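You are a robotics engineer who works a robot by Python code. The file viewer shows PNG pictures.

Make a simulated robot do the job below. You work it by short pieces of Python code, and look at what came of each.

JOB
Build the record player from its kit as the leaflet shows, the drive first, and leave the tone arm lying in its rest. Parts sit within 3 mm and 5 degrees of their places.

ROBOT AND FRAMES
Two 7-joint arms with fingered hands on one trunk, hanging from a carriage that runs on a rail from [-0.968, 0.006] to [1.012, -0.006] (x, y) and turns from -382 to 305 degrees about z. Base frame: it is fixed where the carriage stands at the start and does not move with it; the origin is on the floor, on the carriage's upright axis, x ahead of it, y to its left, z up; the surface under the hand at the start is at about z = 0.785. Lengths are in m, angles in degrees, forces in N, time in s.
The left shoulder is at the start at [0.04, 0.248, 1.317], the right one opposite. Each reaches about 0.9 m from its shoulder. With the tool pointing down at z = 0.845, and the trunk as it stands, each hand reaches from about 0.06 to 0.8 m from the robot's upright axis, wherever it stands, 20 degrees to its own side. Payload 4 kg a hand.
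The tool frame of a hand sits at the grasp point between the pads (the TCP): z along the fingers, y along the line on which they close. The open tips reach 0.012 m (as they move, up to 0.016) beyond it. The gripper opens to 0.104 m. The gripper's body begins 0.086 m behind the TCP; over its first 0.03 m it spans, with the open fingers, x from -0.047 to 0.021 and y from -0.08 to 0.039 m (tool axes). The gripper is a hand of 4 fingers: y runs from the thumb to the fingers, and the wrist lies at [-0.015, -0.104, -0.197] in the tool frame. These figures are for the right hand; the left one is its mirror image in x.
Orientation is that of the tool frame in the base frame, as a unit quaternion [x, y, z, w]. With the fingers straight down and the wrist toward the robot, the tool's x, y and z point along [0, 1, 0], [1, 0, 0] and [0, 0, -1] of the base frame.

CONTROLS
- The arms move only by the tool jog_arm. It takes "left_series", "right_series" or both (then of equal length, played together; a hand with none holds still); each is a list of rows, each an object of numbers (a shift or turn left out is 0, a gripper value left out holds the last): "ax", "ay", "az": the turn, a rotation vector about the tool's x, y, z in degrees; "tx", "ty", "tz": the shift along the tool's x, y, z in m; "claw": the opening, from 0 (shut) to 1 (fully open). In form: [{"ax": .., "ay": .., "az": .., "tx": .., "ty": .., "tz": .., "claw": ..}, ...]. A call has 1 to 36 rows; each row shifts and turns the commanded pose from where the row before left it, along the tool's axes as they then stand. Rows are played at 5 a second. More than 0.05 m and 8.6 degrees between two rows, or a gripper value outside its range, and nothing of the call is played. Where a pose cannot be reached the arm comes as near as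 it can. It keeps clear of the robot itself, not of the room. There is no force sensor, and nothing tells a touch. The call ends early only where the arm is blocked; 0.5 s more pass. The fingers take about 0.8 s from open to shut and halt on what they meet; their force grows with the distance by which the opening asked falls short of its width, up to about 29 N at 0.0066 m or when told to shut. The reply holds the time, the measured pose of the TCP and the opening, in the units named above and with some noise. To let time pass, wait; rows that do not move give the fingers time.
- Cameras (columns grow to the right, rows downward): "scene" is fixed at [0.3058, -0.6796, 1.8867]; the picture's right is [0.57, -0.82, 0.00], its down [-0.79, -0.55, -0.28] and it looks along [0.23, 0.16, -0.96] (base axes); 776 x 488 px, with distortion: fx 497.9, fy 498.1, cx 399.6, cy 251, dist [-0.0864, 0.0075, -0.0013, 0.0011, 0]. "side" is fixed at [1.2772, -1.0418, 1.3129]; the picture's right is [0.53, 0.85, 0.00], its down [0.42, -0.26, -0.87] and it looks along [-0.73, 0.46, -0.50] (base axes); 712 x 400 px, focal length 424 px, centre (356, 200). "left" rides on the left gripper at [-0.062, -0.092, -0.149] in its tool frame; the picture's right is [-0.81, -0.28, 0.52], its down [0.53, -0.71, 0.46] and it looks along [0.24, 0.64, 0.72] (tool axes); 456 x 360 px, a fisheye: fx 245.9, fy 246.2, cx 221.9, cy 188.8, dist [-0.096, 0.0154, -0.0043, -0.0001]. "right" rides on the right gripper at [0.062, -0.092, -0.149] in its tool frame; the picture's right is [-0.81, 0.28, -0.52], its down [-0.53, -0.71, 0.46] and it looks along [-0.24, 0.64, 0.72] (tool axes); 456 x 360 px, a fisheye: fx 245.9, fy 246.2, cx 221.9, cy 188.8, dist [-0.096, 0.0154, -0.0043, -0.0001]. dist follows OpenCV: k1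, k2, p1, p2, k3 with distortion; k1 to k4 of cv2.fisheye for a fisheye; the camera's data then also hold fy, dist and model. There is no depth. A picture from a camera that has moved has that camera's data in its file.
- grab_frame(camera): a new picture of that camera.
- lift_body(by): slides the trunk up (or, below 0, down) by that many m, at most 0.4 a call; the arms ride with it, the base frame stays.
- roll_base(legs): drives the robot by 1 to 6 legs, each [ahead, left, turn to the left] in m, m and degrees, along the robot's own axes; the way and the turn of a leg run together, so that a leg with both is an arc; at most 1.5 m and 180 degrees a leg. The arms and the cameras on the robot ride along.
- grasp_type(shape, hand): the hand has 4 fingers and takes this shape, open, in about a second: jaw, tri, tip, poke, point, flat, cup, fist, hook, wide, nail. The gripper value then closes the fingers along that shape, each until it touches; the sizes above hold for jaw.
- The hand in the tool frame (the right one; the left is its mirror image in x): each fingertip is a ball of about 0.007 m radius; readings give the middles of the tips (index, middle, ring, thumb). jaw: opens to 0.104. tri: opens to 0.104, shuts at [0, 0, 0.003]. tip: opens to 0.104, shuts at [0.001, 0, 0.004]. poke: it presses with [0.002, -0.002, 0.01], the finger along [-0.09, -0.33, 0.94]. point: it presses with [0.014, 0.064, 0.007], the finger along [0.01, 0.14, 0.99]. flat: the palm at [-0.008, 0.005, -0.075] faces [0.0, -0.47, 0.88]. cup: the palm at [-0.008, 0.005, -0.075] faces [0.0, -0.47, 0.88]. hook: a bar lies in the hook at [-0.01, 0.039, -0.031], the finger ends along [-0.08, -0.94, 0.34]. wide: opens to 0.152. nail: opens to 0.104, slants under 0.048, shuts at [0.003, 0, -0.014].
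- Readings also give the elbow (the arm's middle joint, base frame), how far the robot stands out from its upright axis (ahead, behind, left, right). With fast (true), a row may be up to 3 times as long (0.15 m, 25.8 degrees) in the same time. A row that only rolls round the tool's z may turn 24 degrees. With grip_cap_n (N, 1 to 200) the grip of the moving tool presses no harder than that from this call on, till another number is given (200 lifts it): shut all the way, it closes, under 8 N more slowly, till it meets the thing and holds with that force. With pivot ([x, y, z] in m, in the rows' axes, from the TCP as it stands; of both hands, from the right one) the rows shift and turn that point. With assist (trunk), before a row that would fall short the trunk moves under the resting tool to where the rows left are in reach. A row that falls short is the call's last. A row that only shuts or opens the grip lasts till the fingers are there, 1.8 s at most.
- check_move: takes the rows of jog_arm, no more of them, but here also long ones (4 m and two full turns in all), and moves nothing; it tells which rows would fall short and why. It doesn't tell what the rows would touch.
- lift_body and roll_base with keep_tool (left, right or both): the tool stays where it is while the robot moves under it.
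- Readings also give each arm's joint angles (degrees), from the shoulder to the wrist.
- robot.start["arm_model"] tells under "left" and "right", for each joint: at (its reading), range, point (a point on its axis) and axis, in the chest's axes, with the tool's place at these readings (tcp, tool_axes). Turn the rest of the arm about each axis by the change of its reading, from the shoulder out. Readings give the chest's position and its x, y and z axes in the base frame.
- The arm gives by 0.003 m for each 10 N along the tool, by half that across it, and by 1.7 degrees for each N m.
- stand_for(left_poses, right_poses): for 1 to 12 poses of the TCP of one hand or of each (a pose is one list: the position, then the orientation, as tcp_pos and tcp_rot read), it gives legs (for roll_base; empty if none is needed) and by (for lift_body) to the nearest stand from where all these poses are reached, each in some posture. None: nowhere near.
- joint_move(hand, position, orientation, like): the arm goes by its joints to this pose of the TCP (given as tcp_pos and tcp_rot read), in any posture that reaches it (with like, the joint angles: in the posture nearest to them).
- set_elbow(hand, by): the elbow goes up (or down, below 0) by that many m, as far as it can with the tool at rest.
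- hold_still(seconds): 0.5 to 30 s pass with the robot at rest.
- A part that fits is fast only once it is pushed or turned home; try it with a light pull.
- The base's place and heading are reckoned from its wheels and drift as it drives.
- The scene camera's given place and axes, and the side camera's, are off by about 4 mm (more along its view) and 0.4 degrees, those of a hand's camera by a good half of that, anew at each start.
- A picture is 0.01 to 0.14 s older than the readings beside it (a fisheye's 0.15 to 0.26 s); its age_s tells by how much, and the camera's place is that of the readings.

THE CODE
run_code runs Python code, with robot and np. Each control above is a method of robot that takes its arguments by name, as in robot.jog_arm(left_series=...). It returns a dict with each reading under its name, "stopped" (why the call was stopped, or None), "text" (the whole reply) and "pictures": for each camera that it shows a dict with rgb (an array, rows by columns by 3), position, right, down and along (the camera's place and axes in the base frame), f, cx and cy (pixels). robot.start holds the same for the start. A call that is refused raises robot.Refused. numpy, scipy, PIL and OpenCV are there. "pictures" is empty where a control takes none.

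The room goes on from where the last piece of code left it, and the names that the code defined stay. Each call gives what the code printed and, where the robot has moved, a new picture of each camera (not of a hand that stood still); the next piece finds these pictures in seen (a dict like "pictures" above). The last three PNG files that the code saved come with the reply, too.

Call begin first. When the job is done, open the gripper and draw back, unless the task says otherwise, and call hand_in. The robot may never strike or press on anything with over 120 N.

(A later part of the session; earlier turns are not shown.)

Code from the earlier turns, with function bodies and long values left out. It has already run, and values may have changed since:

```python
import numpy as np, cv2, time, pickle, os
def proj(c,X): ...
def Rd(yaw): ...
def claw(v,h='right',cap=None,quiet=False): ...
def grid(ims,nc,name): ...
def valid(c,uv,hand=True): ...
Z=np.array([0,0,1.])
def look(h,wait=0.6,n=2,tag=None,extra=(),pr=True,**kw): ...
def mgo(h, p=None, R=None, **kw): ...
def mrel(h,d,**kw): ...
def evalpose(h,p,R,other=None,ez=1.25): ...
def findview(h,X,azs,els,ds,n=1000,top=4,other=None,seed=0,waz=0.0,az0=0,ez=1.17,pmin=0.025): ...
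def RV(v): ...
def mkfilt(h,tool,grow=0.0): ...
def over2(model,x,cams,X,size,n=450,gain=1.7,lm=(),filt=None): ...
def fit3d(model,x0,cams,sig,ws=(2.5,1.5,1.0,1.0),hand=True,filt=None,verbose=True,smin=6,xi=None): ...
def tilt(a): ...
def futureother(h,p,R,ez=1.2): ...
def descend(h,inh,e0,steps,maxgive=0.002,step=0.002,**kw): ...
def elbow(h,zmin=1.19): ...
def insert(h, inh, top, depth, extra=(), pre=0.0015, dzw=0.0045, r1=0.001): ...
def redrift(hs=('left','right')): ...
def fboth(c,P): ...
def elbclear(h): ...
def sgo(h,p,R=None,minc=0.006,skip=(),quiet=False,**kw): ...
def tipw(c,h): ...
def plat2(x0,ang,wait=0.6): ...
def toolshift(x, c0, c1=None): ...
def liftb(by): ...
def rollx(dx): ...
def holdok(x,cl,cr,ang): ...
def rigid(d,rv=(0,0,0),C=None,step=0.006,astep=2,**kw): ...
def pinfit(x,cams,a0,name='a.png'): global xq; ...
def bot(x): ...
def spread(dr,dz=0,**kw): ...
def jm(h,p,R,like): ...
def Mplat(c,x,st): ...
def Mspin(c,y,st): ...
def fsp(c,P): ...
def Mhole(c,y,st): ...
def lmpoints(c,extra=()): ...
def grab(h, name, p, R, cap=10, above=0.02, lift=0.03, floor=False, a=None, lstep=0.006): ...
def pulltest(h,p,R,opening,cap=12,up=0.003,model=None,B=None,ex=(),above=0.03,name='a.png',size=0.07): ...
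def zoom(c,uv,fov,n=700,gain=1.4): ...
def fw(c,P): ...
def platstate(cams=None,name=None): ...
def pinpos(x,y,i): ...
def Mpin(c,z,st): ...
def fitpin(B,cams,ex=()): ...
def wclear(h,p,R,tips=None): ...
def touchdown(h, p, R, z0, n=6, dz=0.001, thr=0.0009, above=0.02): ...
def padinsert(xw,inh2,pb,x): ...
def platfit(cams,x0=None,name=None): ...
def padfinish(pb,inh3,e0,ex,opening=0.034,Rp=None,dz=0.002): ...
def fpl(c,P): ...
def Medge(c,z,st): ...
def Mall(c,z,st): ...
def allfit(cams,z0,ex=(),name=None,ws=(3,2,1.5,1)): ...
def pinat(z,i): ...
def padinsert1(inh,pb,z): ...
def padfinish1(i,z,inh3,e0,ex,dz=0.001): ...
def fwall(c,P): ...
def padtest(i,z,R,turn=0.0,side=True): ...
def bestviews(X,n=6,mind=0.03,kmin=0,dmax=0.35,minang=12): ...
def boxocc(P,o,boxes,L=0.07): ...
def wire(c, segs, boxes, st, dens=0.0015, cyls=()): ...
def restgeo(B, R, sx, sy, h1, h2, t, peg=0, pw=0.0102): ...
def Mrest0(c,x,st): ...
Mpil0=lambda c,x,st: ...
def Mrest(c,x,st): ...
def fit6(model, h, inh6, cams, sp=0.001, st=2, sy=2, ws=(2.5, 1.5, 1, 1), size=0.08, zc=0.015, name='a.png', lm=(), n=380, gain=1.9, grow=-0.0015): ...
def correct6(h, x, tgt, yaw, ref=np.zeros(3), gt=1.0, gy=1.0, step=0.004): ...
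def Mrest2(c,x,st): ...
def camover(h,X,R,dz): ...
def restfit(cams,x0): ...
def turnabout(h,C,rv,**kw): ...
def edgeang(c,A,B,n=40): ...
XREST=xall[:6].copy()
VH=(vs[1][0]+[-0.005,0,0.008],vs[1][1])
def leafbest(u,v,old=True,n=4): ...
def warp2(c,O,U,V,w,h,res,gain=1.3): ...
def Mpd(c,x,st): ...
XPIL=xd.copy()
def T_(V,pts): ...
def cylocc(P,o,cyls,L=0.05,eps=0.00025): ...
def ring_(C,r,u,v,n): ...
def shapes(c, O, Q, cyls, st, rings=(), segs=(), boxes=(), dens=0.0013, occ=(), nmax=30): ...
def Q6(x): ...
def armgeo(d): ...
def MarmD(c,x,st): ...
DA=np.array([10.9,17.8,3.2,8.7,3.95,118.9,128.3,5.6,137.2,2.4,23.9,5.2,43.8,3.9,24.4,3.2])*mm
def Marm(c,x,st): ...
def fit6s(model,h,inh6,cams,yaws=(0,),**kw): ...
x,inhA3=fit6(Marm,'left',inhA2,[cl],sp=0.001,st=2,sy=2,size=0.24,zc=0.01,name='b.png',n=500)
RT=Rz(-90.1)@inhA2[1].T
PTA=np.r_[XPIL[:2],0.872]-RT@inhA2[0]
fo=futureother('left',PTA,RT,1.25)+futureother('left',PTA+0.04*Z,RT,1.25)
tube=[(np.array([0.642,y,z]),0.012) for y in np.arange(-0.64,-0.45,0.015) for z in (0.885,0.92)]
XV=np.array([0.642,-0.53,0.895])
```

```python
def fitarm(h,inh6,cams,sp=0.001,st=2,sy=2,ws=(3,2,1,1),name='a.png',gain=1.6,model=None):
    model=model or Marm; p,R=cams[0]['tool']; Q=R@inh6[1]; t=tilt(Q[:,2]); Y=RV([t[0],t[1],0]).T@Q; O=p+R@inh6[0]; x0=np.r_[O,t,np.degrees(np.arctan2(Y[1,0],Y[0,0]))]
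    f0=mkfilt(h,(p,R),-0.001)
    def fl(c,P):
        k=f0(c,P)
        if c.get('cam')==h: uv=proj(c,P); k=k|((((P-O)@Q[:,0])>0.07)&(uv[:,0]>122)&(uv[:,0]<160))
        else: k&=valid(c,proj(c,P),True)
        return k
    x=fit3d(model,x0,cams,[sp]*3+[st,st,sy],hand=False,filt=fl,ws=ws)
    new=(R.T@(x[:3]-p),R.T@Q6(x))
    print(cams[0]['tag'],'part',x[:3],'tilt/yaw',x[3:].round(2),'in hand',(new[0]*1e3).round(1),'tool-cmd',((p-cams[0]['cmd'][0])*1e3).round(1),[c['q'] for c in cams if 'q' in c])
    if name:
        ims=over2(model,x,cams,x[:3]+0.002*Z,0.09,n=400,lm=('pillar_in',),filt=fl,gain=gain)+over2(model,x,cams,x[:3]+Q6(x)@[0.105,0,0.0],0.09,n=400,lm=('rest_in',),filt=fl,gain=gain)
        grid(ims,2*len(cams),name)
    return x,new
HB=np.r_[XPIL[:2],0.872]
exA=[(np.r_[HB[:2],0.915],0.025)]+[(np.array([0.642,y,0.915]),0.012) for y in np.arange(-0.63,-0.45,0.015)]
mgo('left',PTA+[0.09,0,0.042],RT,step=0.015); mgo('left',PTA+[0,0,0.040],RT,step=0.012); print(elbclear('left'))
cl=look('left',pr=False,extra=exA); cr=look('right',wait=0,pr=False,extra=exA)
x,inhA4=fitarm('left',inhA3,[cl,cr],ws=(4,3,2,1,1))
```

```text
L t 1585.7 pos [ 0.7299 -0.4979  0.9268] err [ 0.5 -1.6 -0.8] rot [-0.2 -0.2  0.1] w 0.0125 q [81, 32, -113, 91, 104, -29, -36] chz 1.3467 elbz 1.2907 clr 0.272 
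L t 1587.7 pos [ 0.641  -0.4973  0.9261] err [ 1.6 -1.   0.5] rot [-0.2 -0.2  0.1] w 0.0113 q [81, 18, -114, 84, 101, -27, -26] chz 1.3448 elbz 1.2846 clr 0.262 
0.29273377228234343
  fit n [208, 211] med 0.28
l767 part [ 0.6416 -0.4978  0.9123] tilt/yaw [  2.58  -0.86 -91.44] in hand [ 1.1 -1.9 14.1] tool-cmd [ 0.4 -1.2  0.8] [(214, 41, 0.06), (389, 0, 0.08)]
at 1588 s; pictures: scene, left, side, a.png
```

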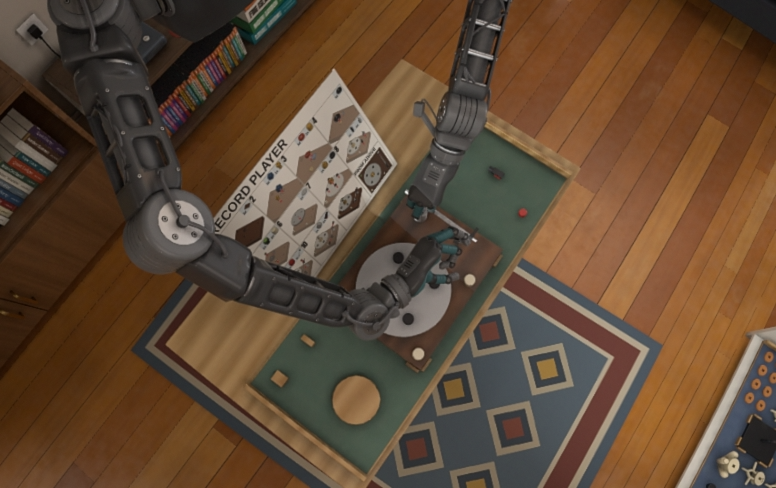

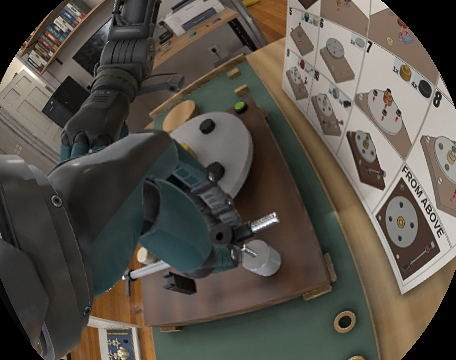

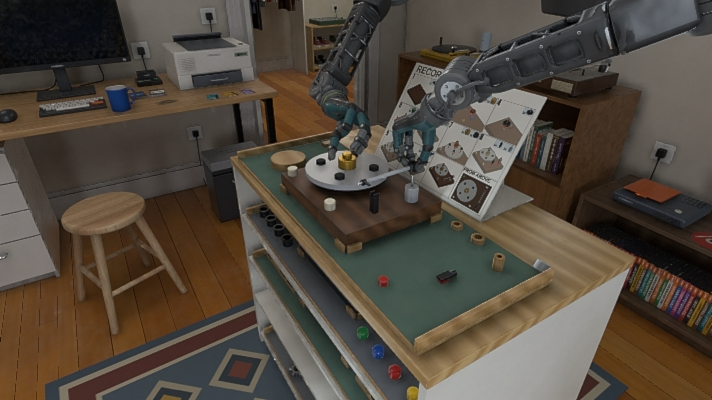

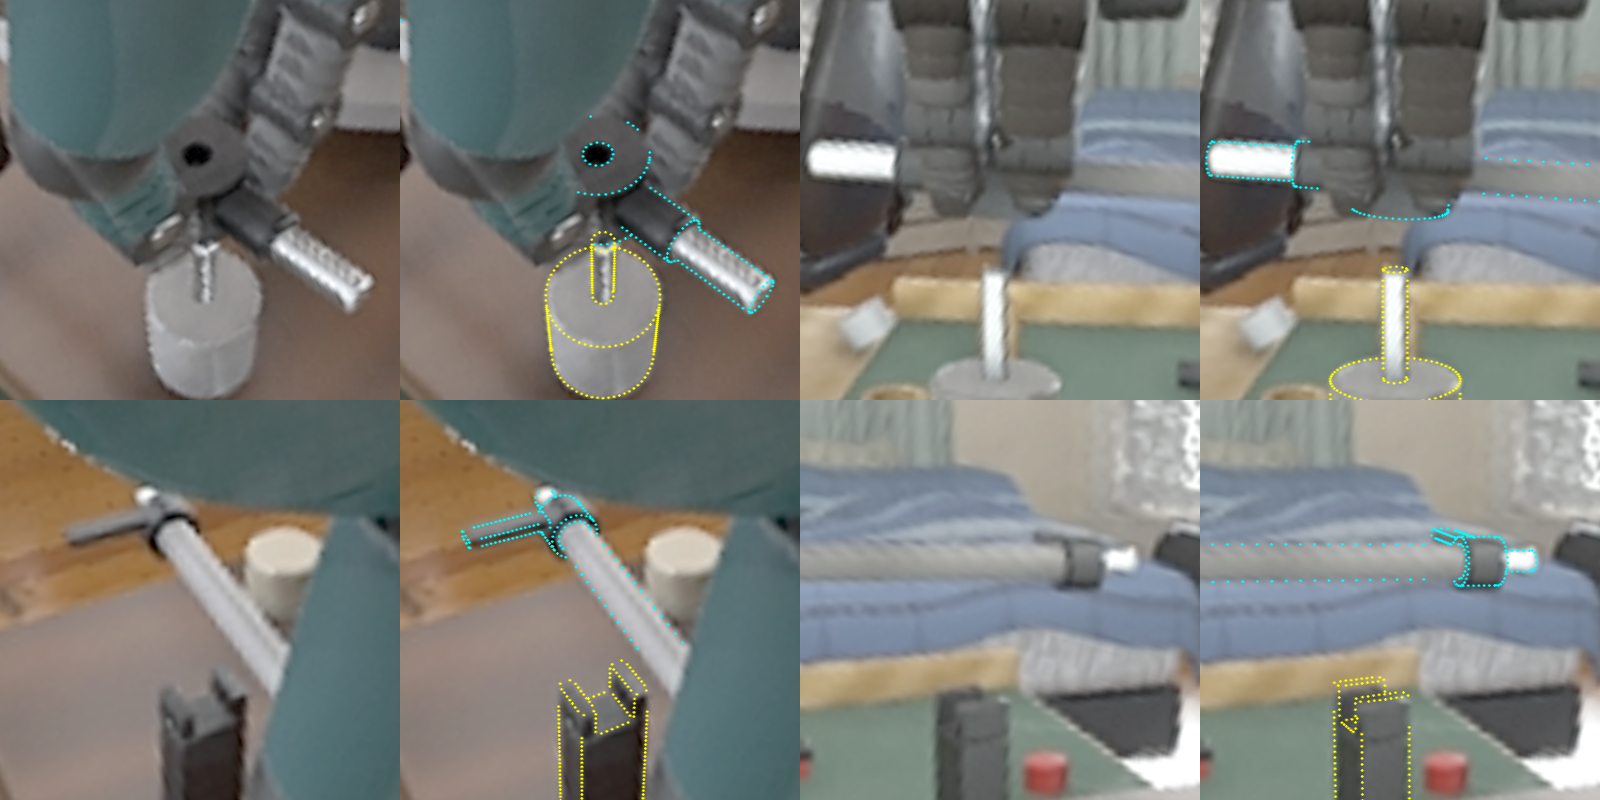

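```python
PIN=np.r_[XPIL[:2],0.8982]
correct6('left',x,PIN+0.004*Z,-90.1)
cl=look('left',pr=False,extra=exA); cr=look('right',wait=0,pr=False,extra=exA)
x,inhA5=fitarm('left',inhA4,[cl,cr])
```

```text
fit n [223, 201] med 0.38
l769 part [ 0.6412 -0.4962  0.9016] tilt/yaw [ -0.91  -0.46 -88.88] in hand [ 1.1 -1.9 13.9] tool-cmd [-0.  -0.6  0.1] [(193, 39, 0.07), (383, 0, 0.07)]
at 1590 s; pictures: scene, left, side, a.png
```

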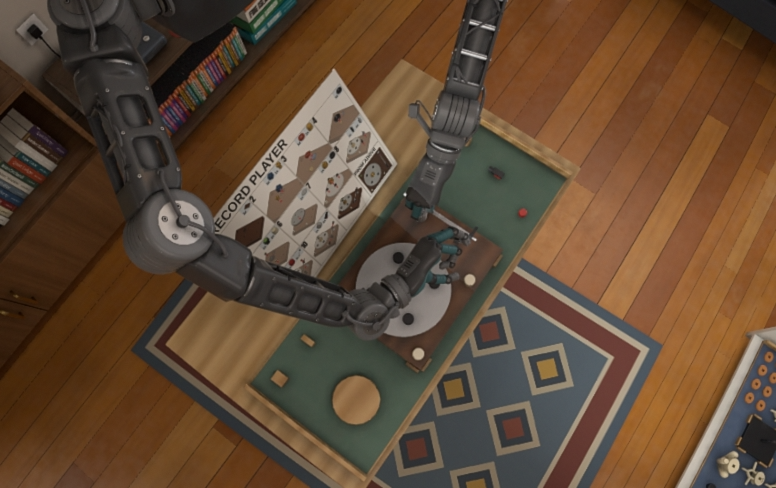

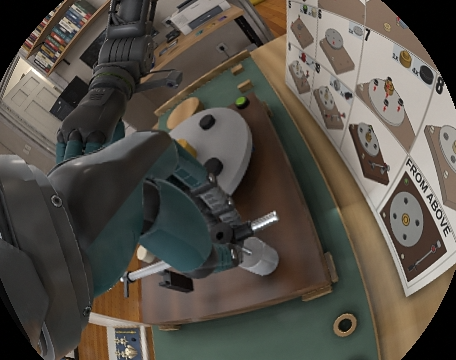

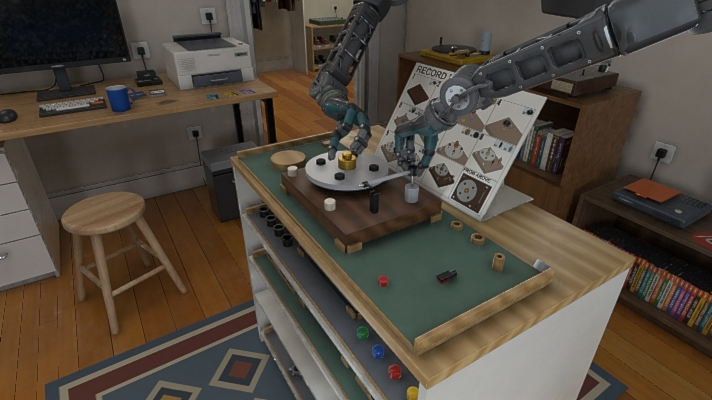

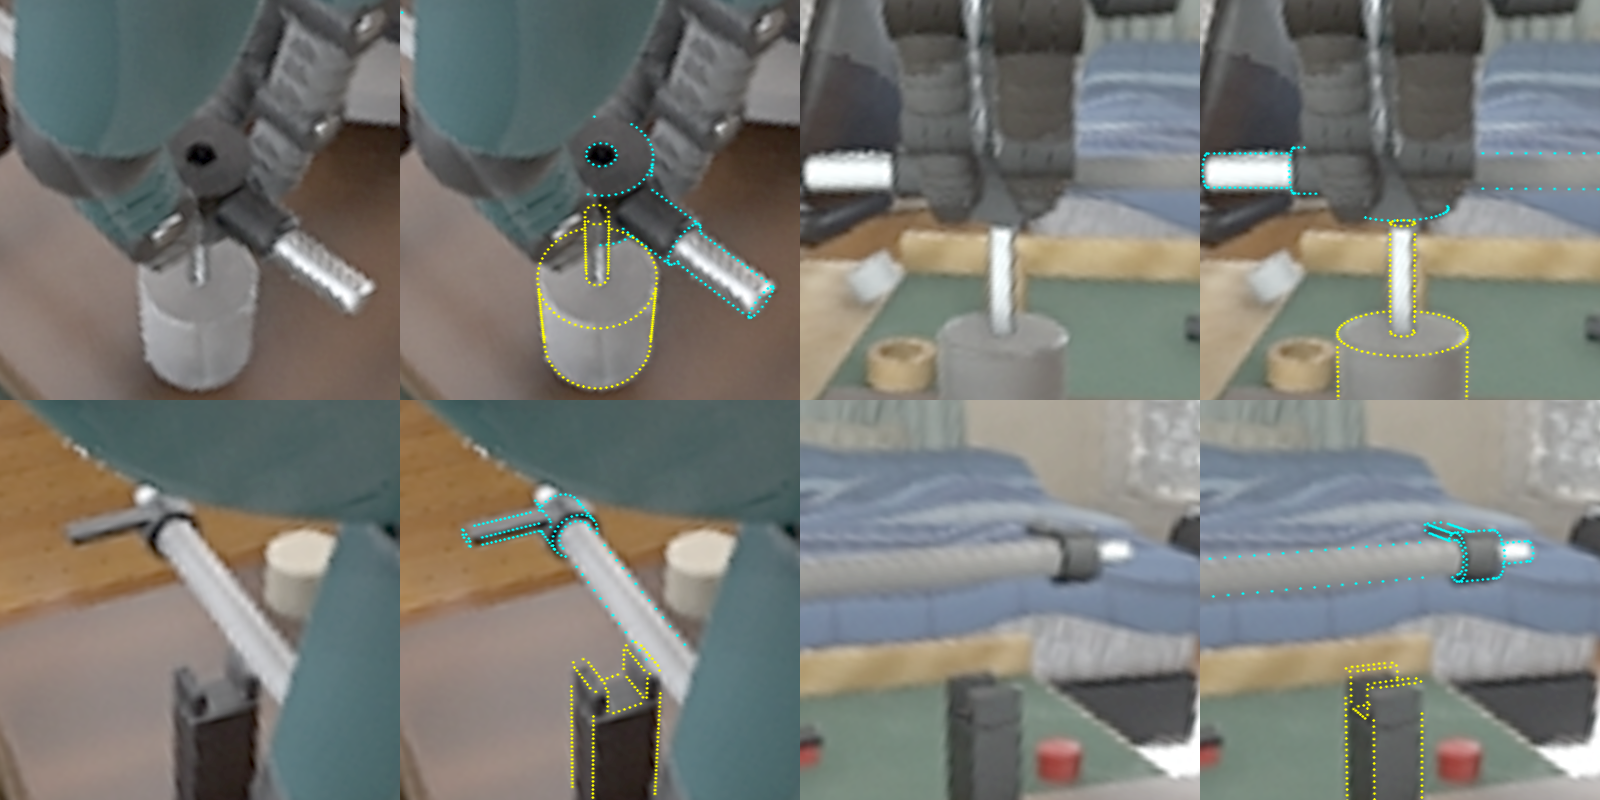

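```python
correct6('left',x,PIN+0.003*Z,-90.1,gt=0.5,gy=0.5)
inh=(inhA5[0],inhA5[1][:,2])
e0,ok,c,c2=insert('left',inh,PIN,0.026,extra=exA,pre=0.0015,dzw=0.005,r1=0.001); print(ok)
cr=look('right',wait=0,pr=False,extra=exA)
x,inhA6=fitarm('left',inhA5,[c2,cr])
```

```text
l775 align err [ 0.03  0.03 -0.27] tilt [-0.5 -0.1] (183, 37, 0.09)
l776 part(if not slipped) [ 0.6409 -0.4959  0.8943] give [-0.9  0.7 -0.1]
True
  fit n [185, 202] med 0.35
l776 part [ 0.6413 -0.4959  0.8944] tilt/yaw [ -1.16  -0.17 -90.66] in hand [ 1.1 -2.2 13.8] tool-cmd [-0.3 -1.   0.2] [(172, 38, 0.08), (386, 0, 0.08)]
at 1601 s; pictures: scene, left, side, a.png
```

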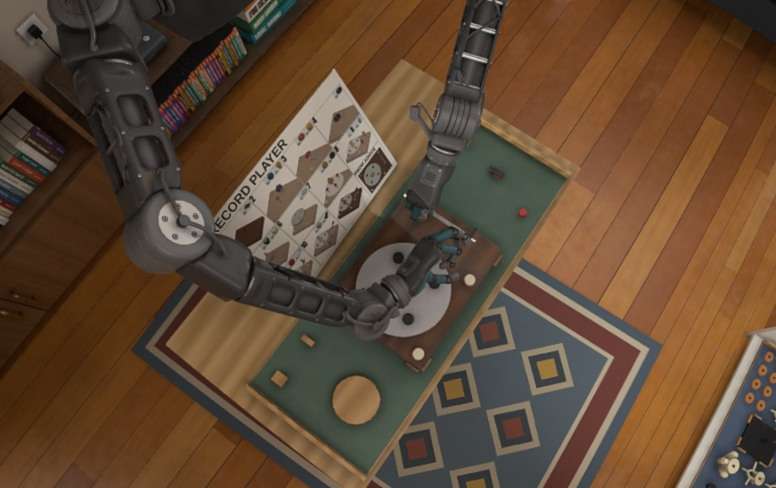

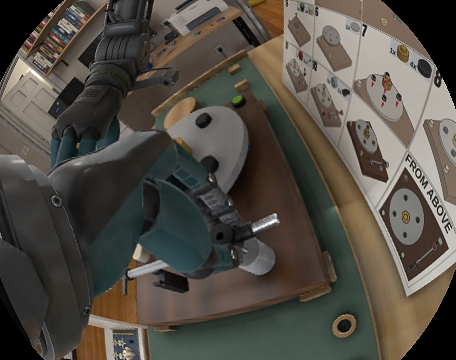

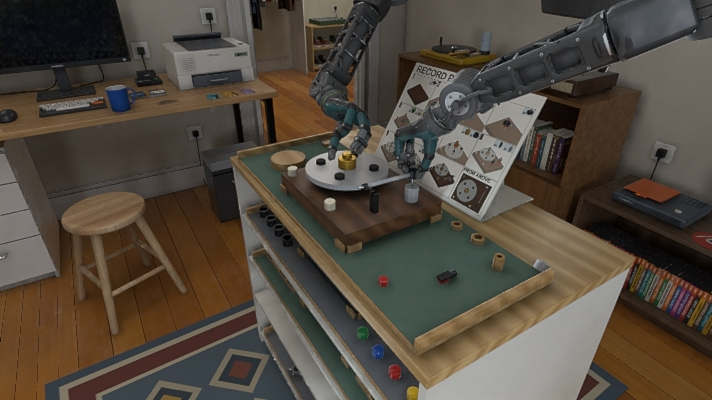

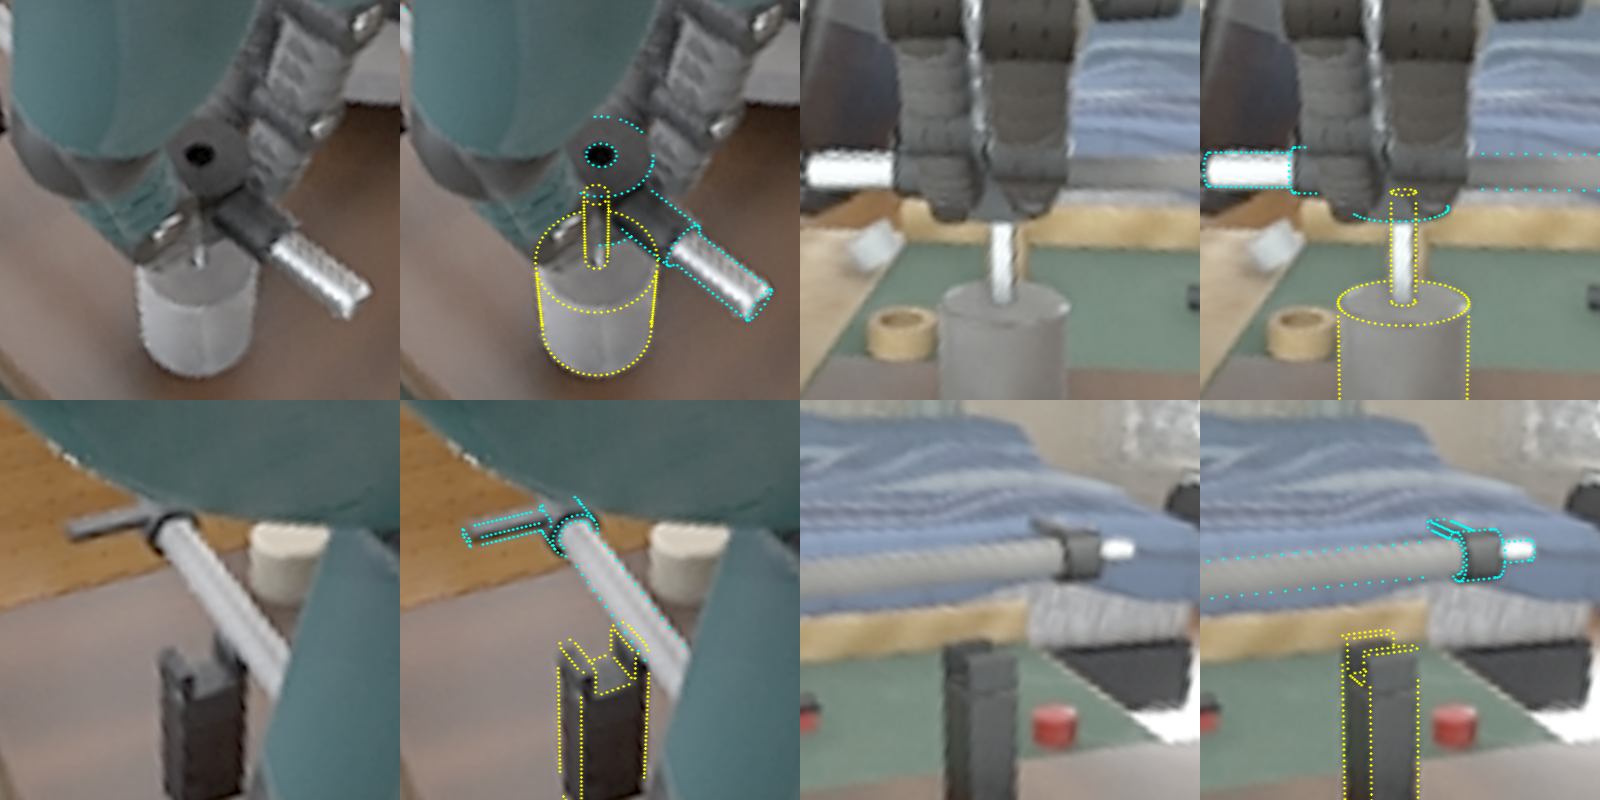

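```python
turnabout('left',x[:3]+0.004*Z,[0.6,0,0.3]); 
c,g=descend('left',inh,e0,[0.004,0.004,0.003],maxgive=0.0018,extra=exA)
cr=look('right',wait=0,pr=False,extra=exA)
x,inhA7=fitarm('left',inhA6,[c,cr])
print('tube at rest',x[:3]+Q6(x)@[0.1,0,DA[3]],XREST)
```

```text
l778 part(if not slipped) [ 0.641  -0.496   0.8905] give [-0.8  0.6  0.1]
l779 part(if not slipped) [ 0.6412 -0.4959  0.8867] give [-0.6  0.7  0.2]
l780 part(if not slipped) [ 0.6416 -0.4963  0.8831] give [-0.2  0.3 -0.3]
  fit n [189, 200] med 0.35
l780 part [ 0.6417 -0.4955  0.8836] tilt/yaw [  0.77   1.29 -88.84] in hand [ 0.3 -2.1 13.4] tool-cmd [ 0.4 -1.4 -0.1] [(160, 38, 0.08), (381, 0, 0.07)]
tube at rest [ 0.6438 -0.5956  0.8909] [ 0.6416 -0.5966  0.8384 -0.3816 -0.3632  3.3649]
at 1605 s; pictures: scene, left, side, a.png
```

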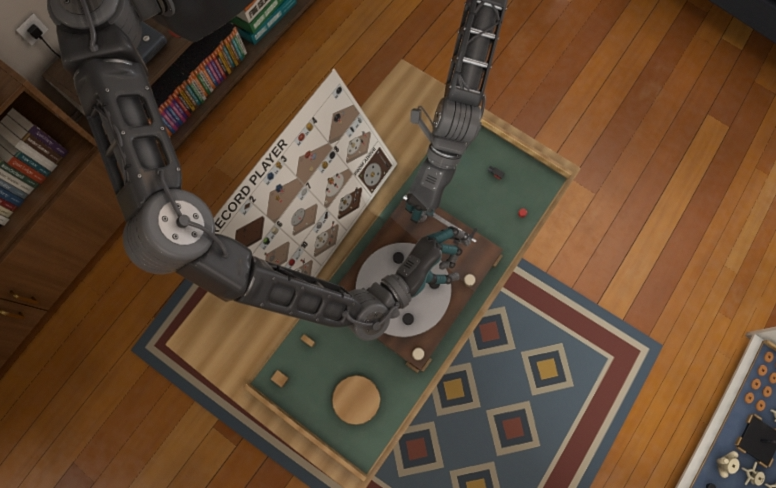

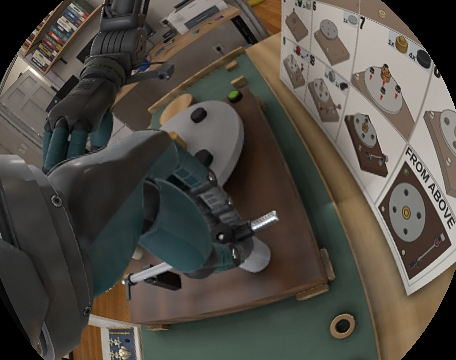

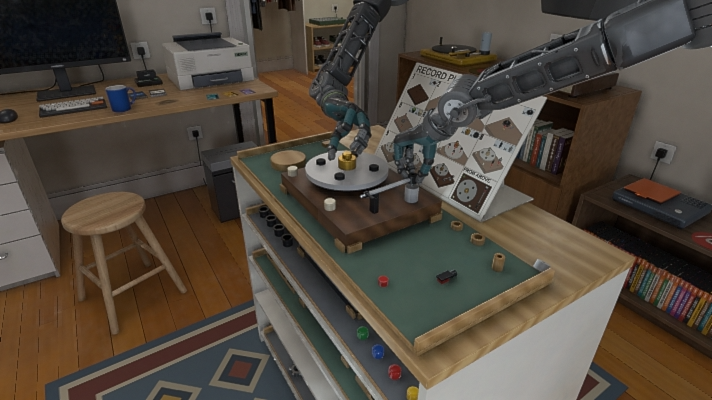

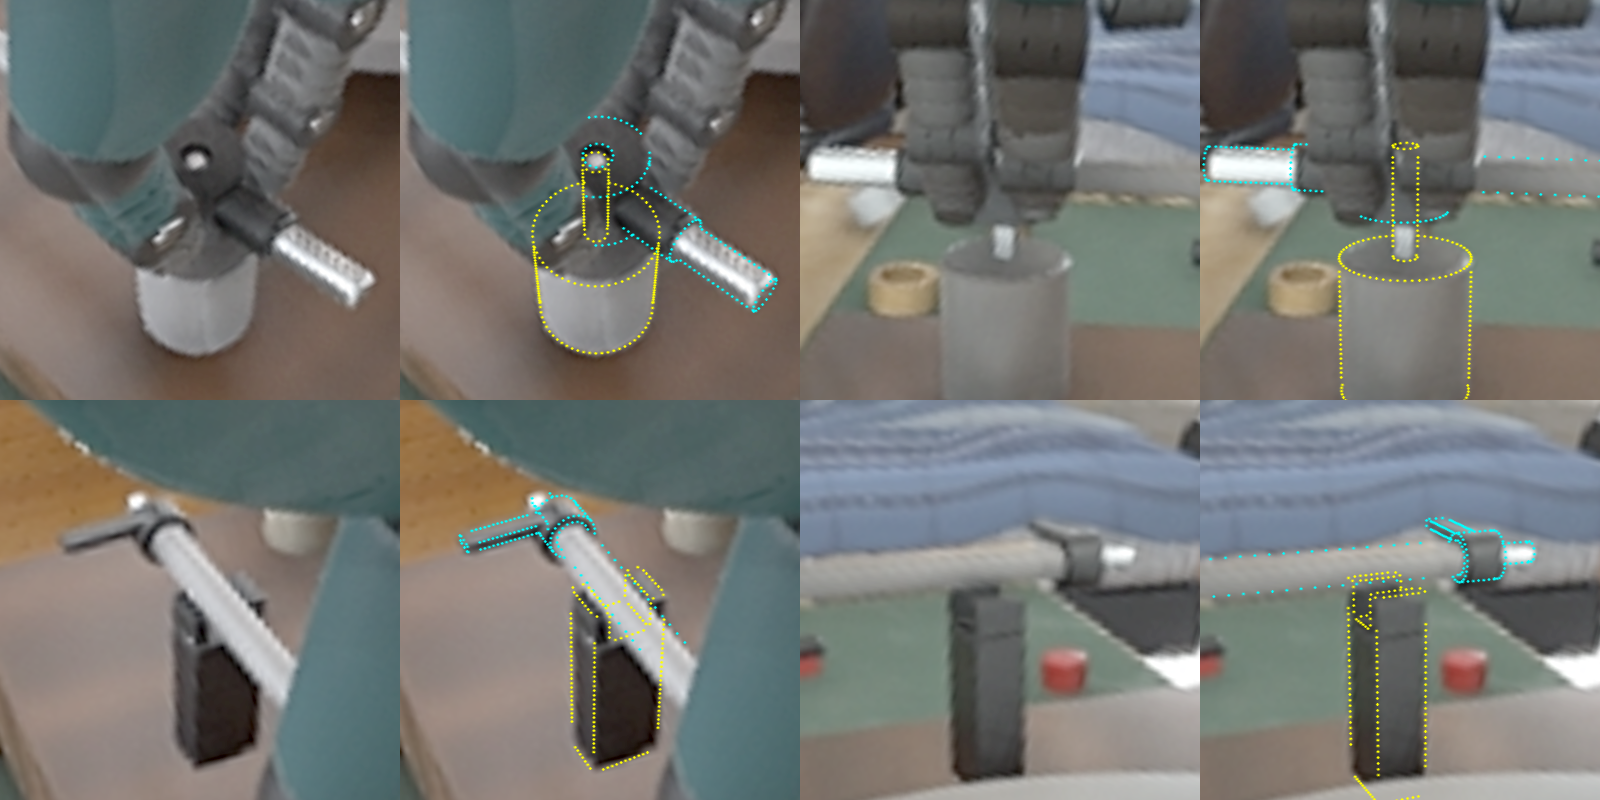

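```python
inhA=inhA7
for i in range(5):
    T=x[:3]+Q6(x)@[0.1,0,DA[3]]; err=T[0]-0.6417
    if abs(err)<0.0006: break
    turnabout('left',np.r_[PIN[:2],x[2]+0.008],[-0.3*x[3],0,-np.degrees(err/0.1)*0.5])
    c=look('left',pr=False,extra=exA); cr=look('right',wait=0,pr=False,extra=exA)
    x,inhA=fitarm('left',inhA,[c,cr]); print('tube at rest',x[:3]+Q6(x)@[0.1,0,DA[3]])
```

```text
fit n [216, 154] med 0.29
l782 part [ 0.6419 -0.4955  0.8839] tilt/yaw [  2.42   3.35 -89.94] in hand [ 0.3 -2.3 13. ] tool-cmd [ 0.4 -1.4 -0.2] [(150, 36, 0.09), (378, 0, 0.08)]
tube at rest [ 0.6423 -0.5958  0.8883]
  fit n [195, 179] med 0.36
l784 part [ 0.6414 -0.4955  0.8833] tilt/yaw [  2.31   6.02 -90.55] in hand [ 0.4 -1.4 13.5] tool-cmd [ 0.7 -1.1 -0.2] [(152, 37, 0.09), (371, 0, 0.08)]
tube at rest [ 0.6411 -0.5957  0.888 ]
at 1608 s; pictures: scene, side, a.png
```

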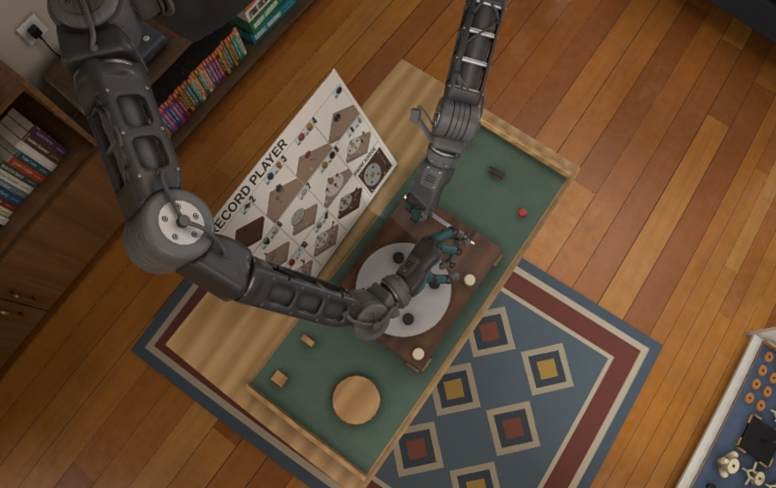

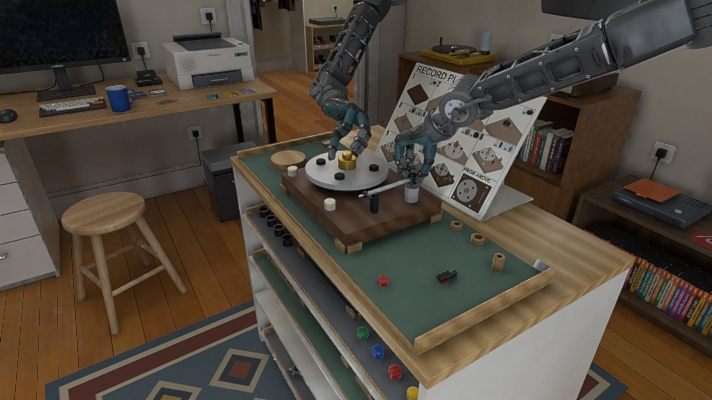

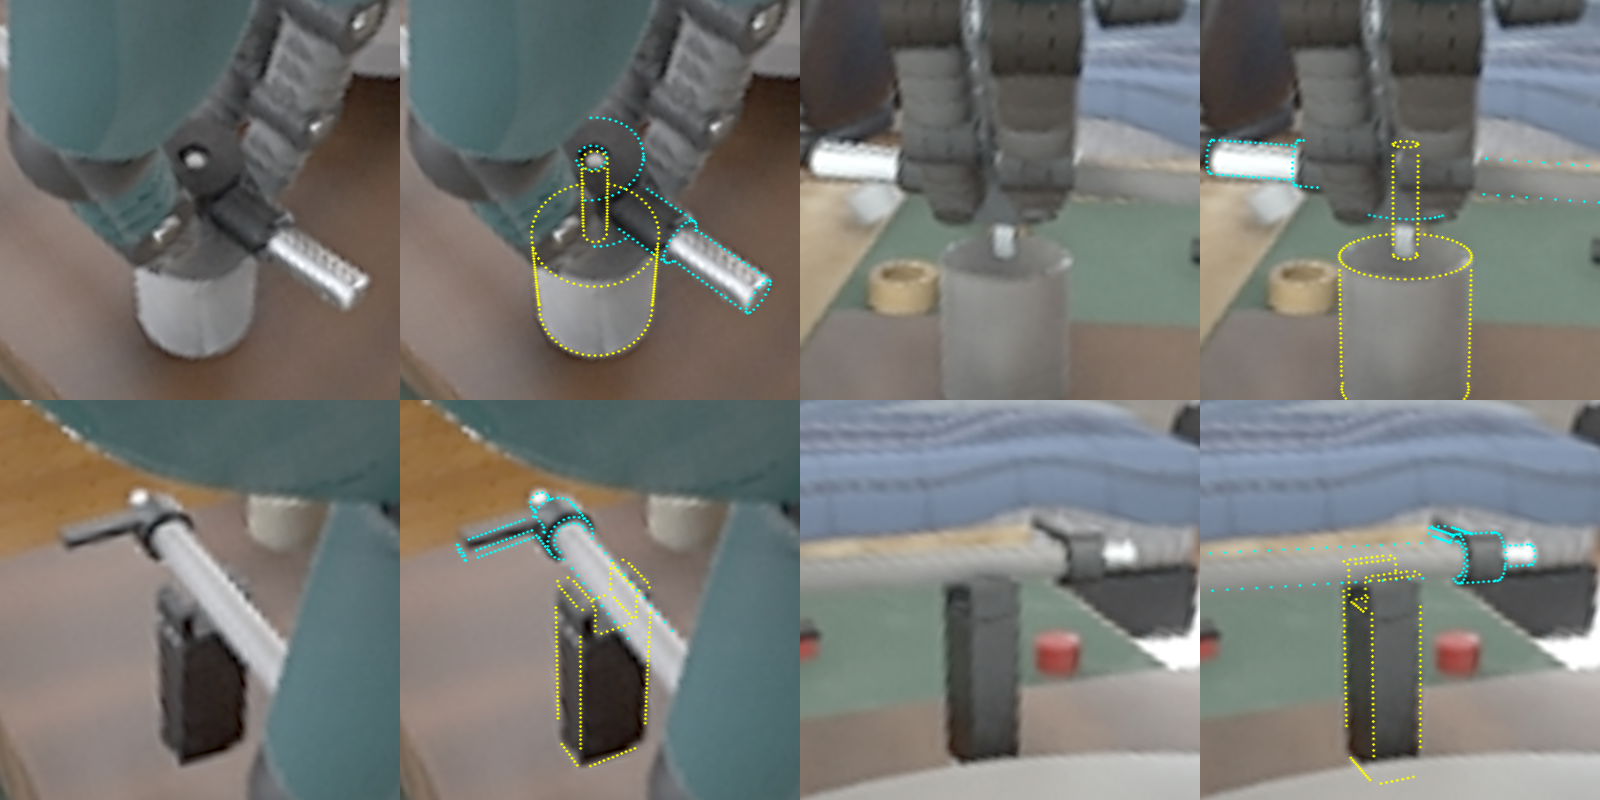

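```python
turnabout('left',np.r_[PIN[:2],x[2]+0.008],[-0.9,0,0.15])
c,g=descend('left',inh,e0,[0.003],maxgive=0.0018,extra=exA)
cr=look('right',wait=0,pr=False,extra=exA)
x,inhA=fitarm('left',inhA7,[c,cr],ws=(4,3,2,1,1)); print('tube at rest',x[:3]+Q6(x)@[0.1,0,DA[3]])
```

```text
l786 part(if not slipped) [ 0.6416 -0.4963  0.881 ] give [-0.1  0.5  0.6]
  fit n [210, 197] med 0.36
l786 part [ 0.6419 -0.4959  0.8808] tilt/yaw [  1.62  -0.59 -90.75] in hand [ 0.7 -2.2 14.1] tool-cmd [ 0.5 -1.2  0.9] [(148, 36, 0.09), (373, 0, 0.08)]
tube at rest [ 0.6405 -0.5961  0.8866]
at 1609 s; pictures: scene, side, a.png
```

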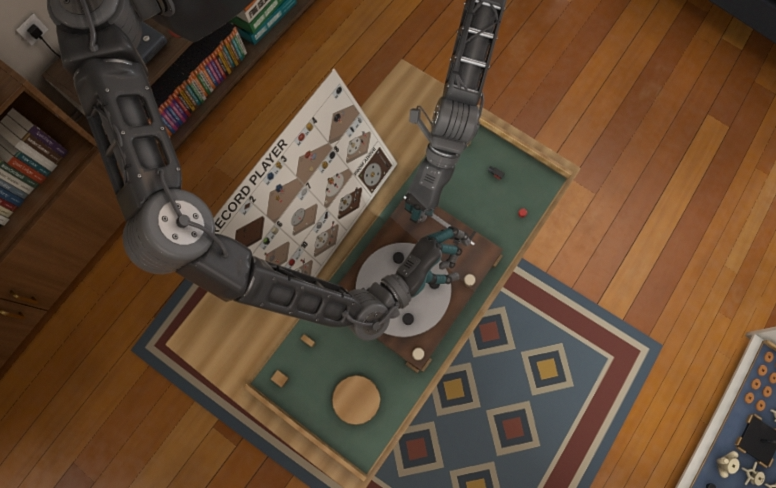

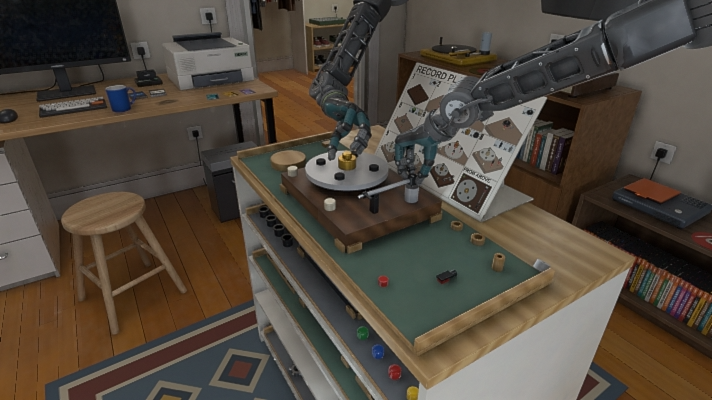

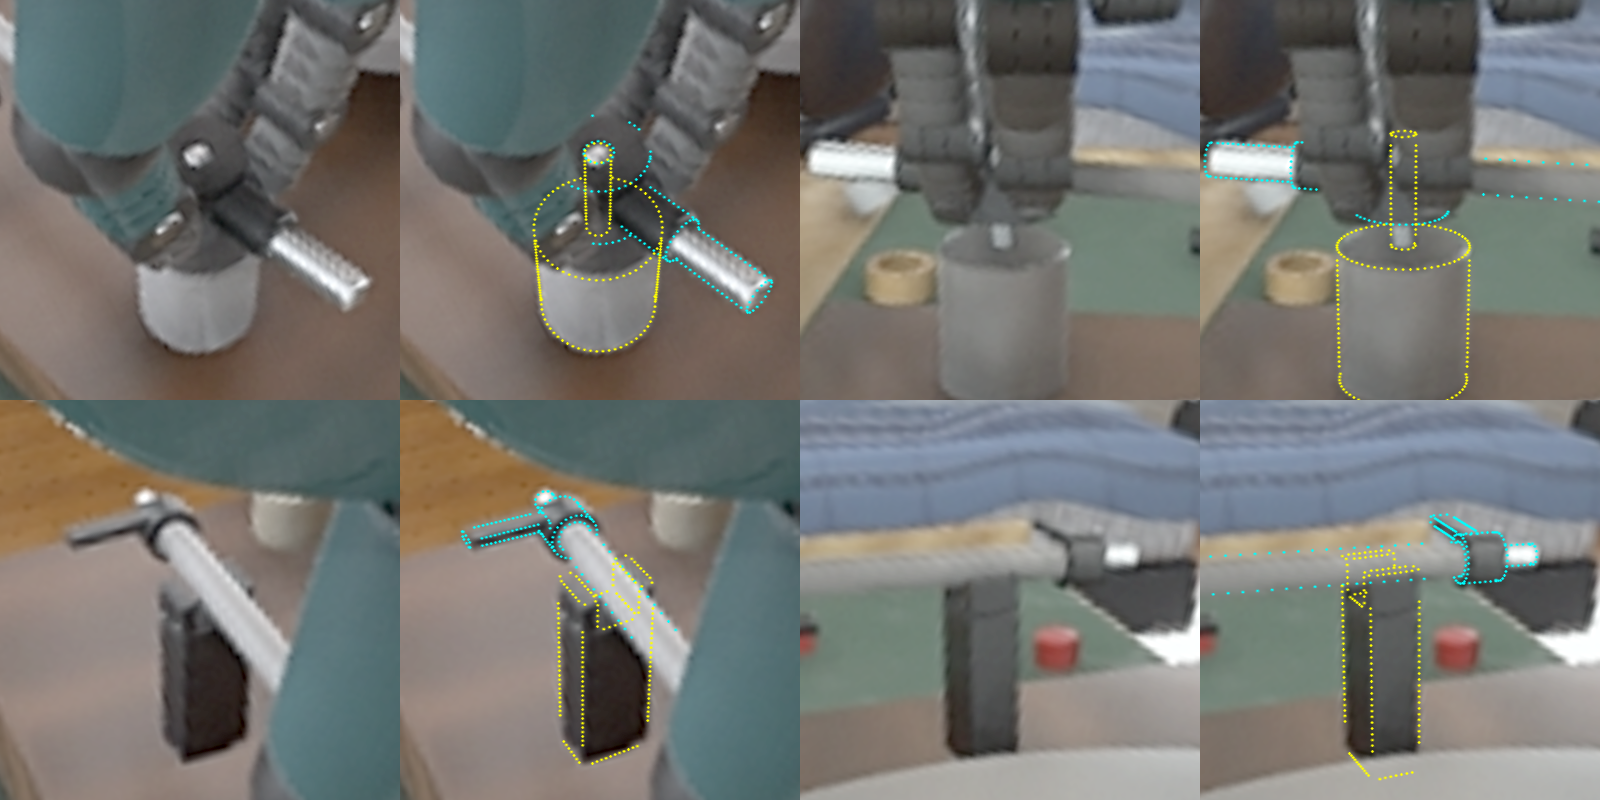

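```python
turnabout('left',np.r_[PIN[:2],x[2]+0.008],[-0.5,0,0.35])
for d in (0.003,0.003):
    c,g=descend('left',inh,e0,[d],maxgive=0.0018,extra=exA)
    cr=look('right',wait=0,pr=False,extra=exA)
    x,inhA=fitarm('left',inhA,[c,cr],ws=(4,3,2,1,1)); print('tube at rest',x[:3]+Q6(x)@[0.1,0,DA[3]])
    if g>0.0018 or x[3]<-1.8: break
```

```text
l788 part(if not slipped) [ 0.6415 -0.4962  0.8773] give [-0.2  0.7 -0.1]
  fit n [204, 185] med 0.35
l788 part [ 0.6422 -0.496   0.8778] tilt/yaw [  1.43  -1.29 -90.8 ] in hand [ 1.  -2.5 13.4] tool-cmd [ 0.4 -1.   0.2] [(155, 36, 0.09), (336, 0, 0.08)]
tube at rest [ 0.6406 -0.5962  0.884 ]
l790 part(if not slipped) [ 0.6419 -0.4966  0.8741] give [ 0.1  0.4 -0.3]
  fit n [207, 188] med 0.32
l790 part [ 0.6424 -0.4962  0.8745] tilt/yaw [  0.16  -1.39 -90.83] in hand [ 0.8 -2.4 13.4] tool-cmd [ 0.7 -1.3  0. ] [(146, 36, 0.09), (329, 0, 0.08)]
tube at rest [ 0.6408 -0.5962  0.8829]
at 1612 s; pictures: scene, left, side, a.png
```

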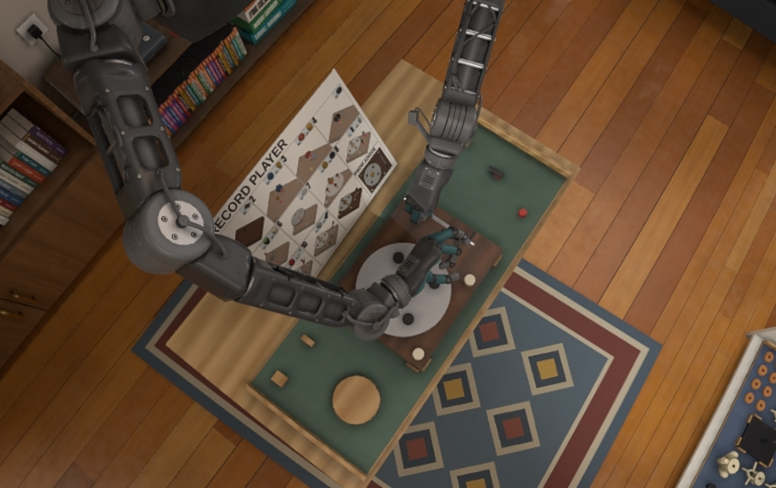

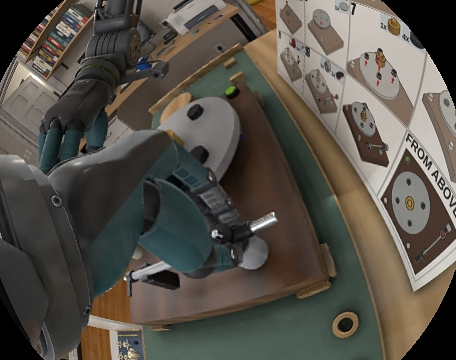

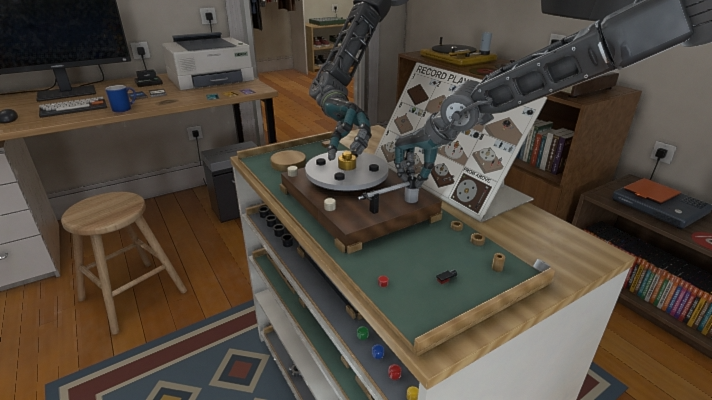

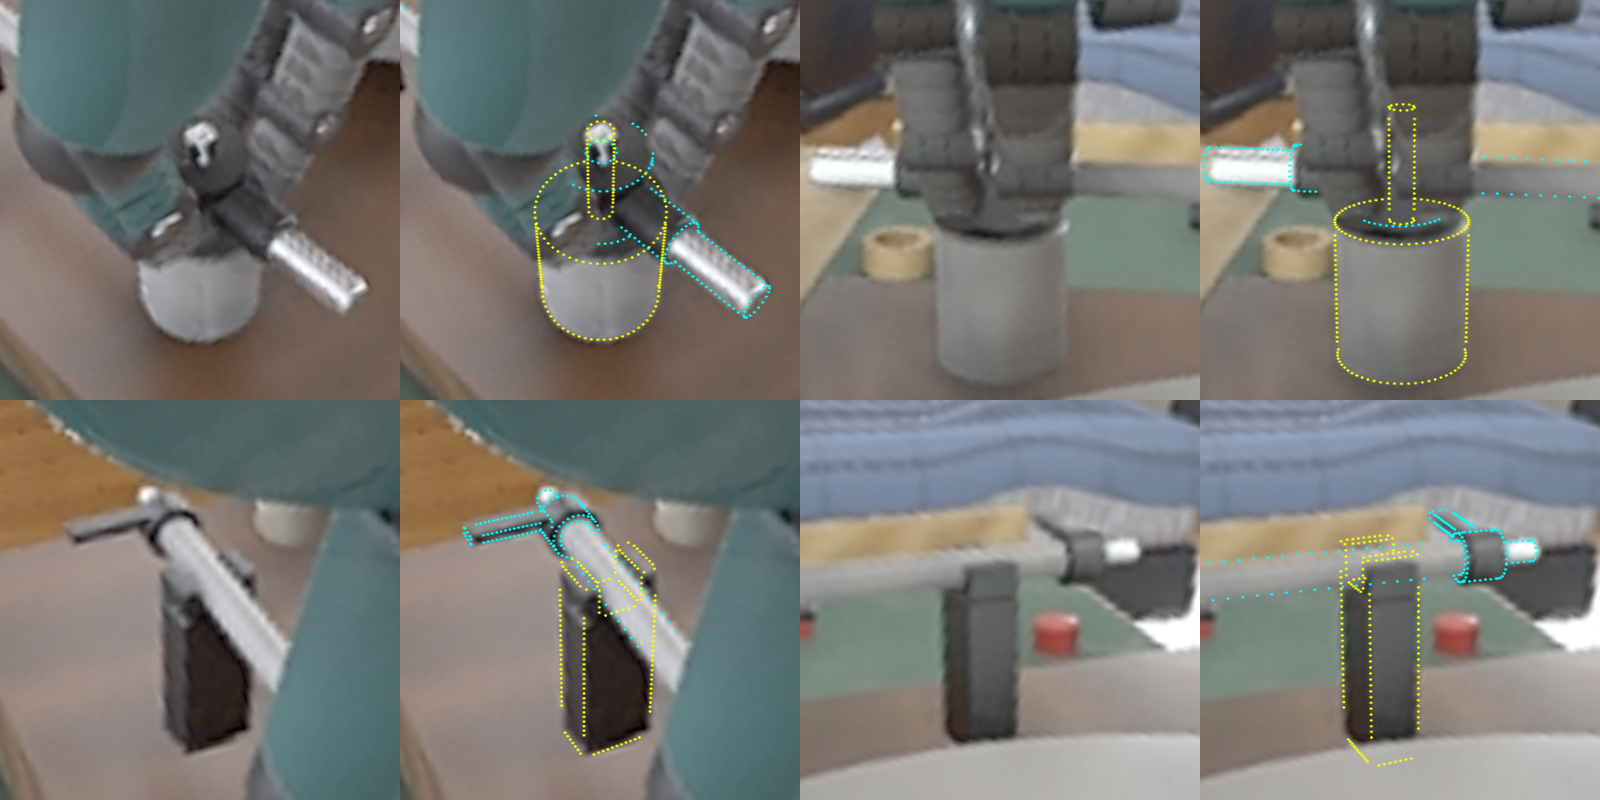

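```python
c,g=descend('left',inh,e0,[0.0015],maxgive=0.0018,extra=exA)
claw(0.022/0.104,'left',cap=6,quiet=True); claw(0.044/0.104,'left',cap=10,quiet=True)
mrel('left',[0,0,0.05],step=0.008,quiet=True)
exB=[(np.r_[HB[:2],0.885],0.02)]+[(np.array([0.642,y,0.881]),0.009) for y in np.arange(-0.63,-0.45,0.012)]
cl=look('left',pr=False,extra=exB); cr=look('right',wait=0,pr=False,extra=exB)
def armfit(cams,x0,name='a.png',model=None,sig=(0.0006,0.0006,0.001,1.5,1.5,1.5),ws=(3,2,1,1),pts=((0,0,0.005),(0.11,0,0.005))):
    model=model or Marm; x=fit3d(model,x0,cams,sig,hand=True,filt=fboth,ws=ws)
    print('arm',x[:3],x[3:].round(2),'tube at rest',x[:3]+Q6(x)@[0.1,0,DA[3]])
    if name: grid(sum([over2(model,x,cams[:2],x[:3]+Q6(x)@np.array(q),0.09,n=400,filt=fboth,gain=1.6) for q in pts],[]),2*len(cams[:2]),name)
    return x
XARM=armfit([cl,cr],np.r_[HB,0,0,-90.3])
```

```text
l792 part(if not slipped) [ 0.6418 -0.4965  0.8731] give [-0.   0.5  0.2]
  fit n [120, 255] med 0.25
arm [ 0.6417 -0.4968  0.8723] [ -0.07  -0.06 -90.02] tube at rest [ 0.6417 -0.5968  0.8811]
at 1618 s; pictures: scene, left, side, a.png
```

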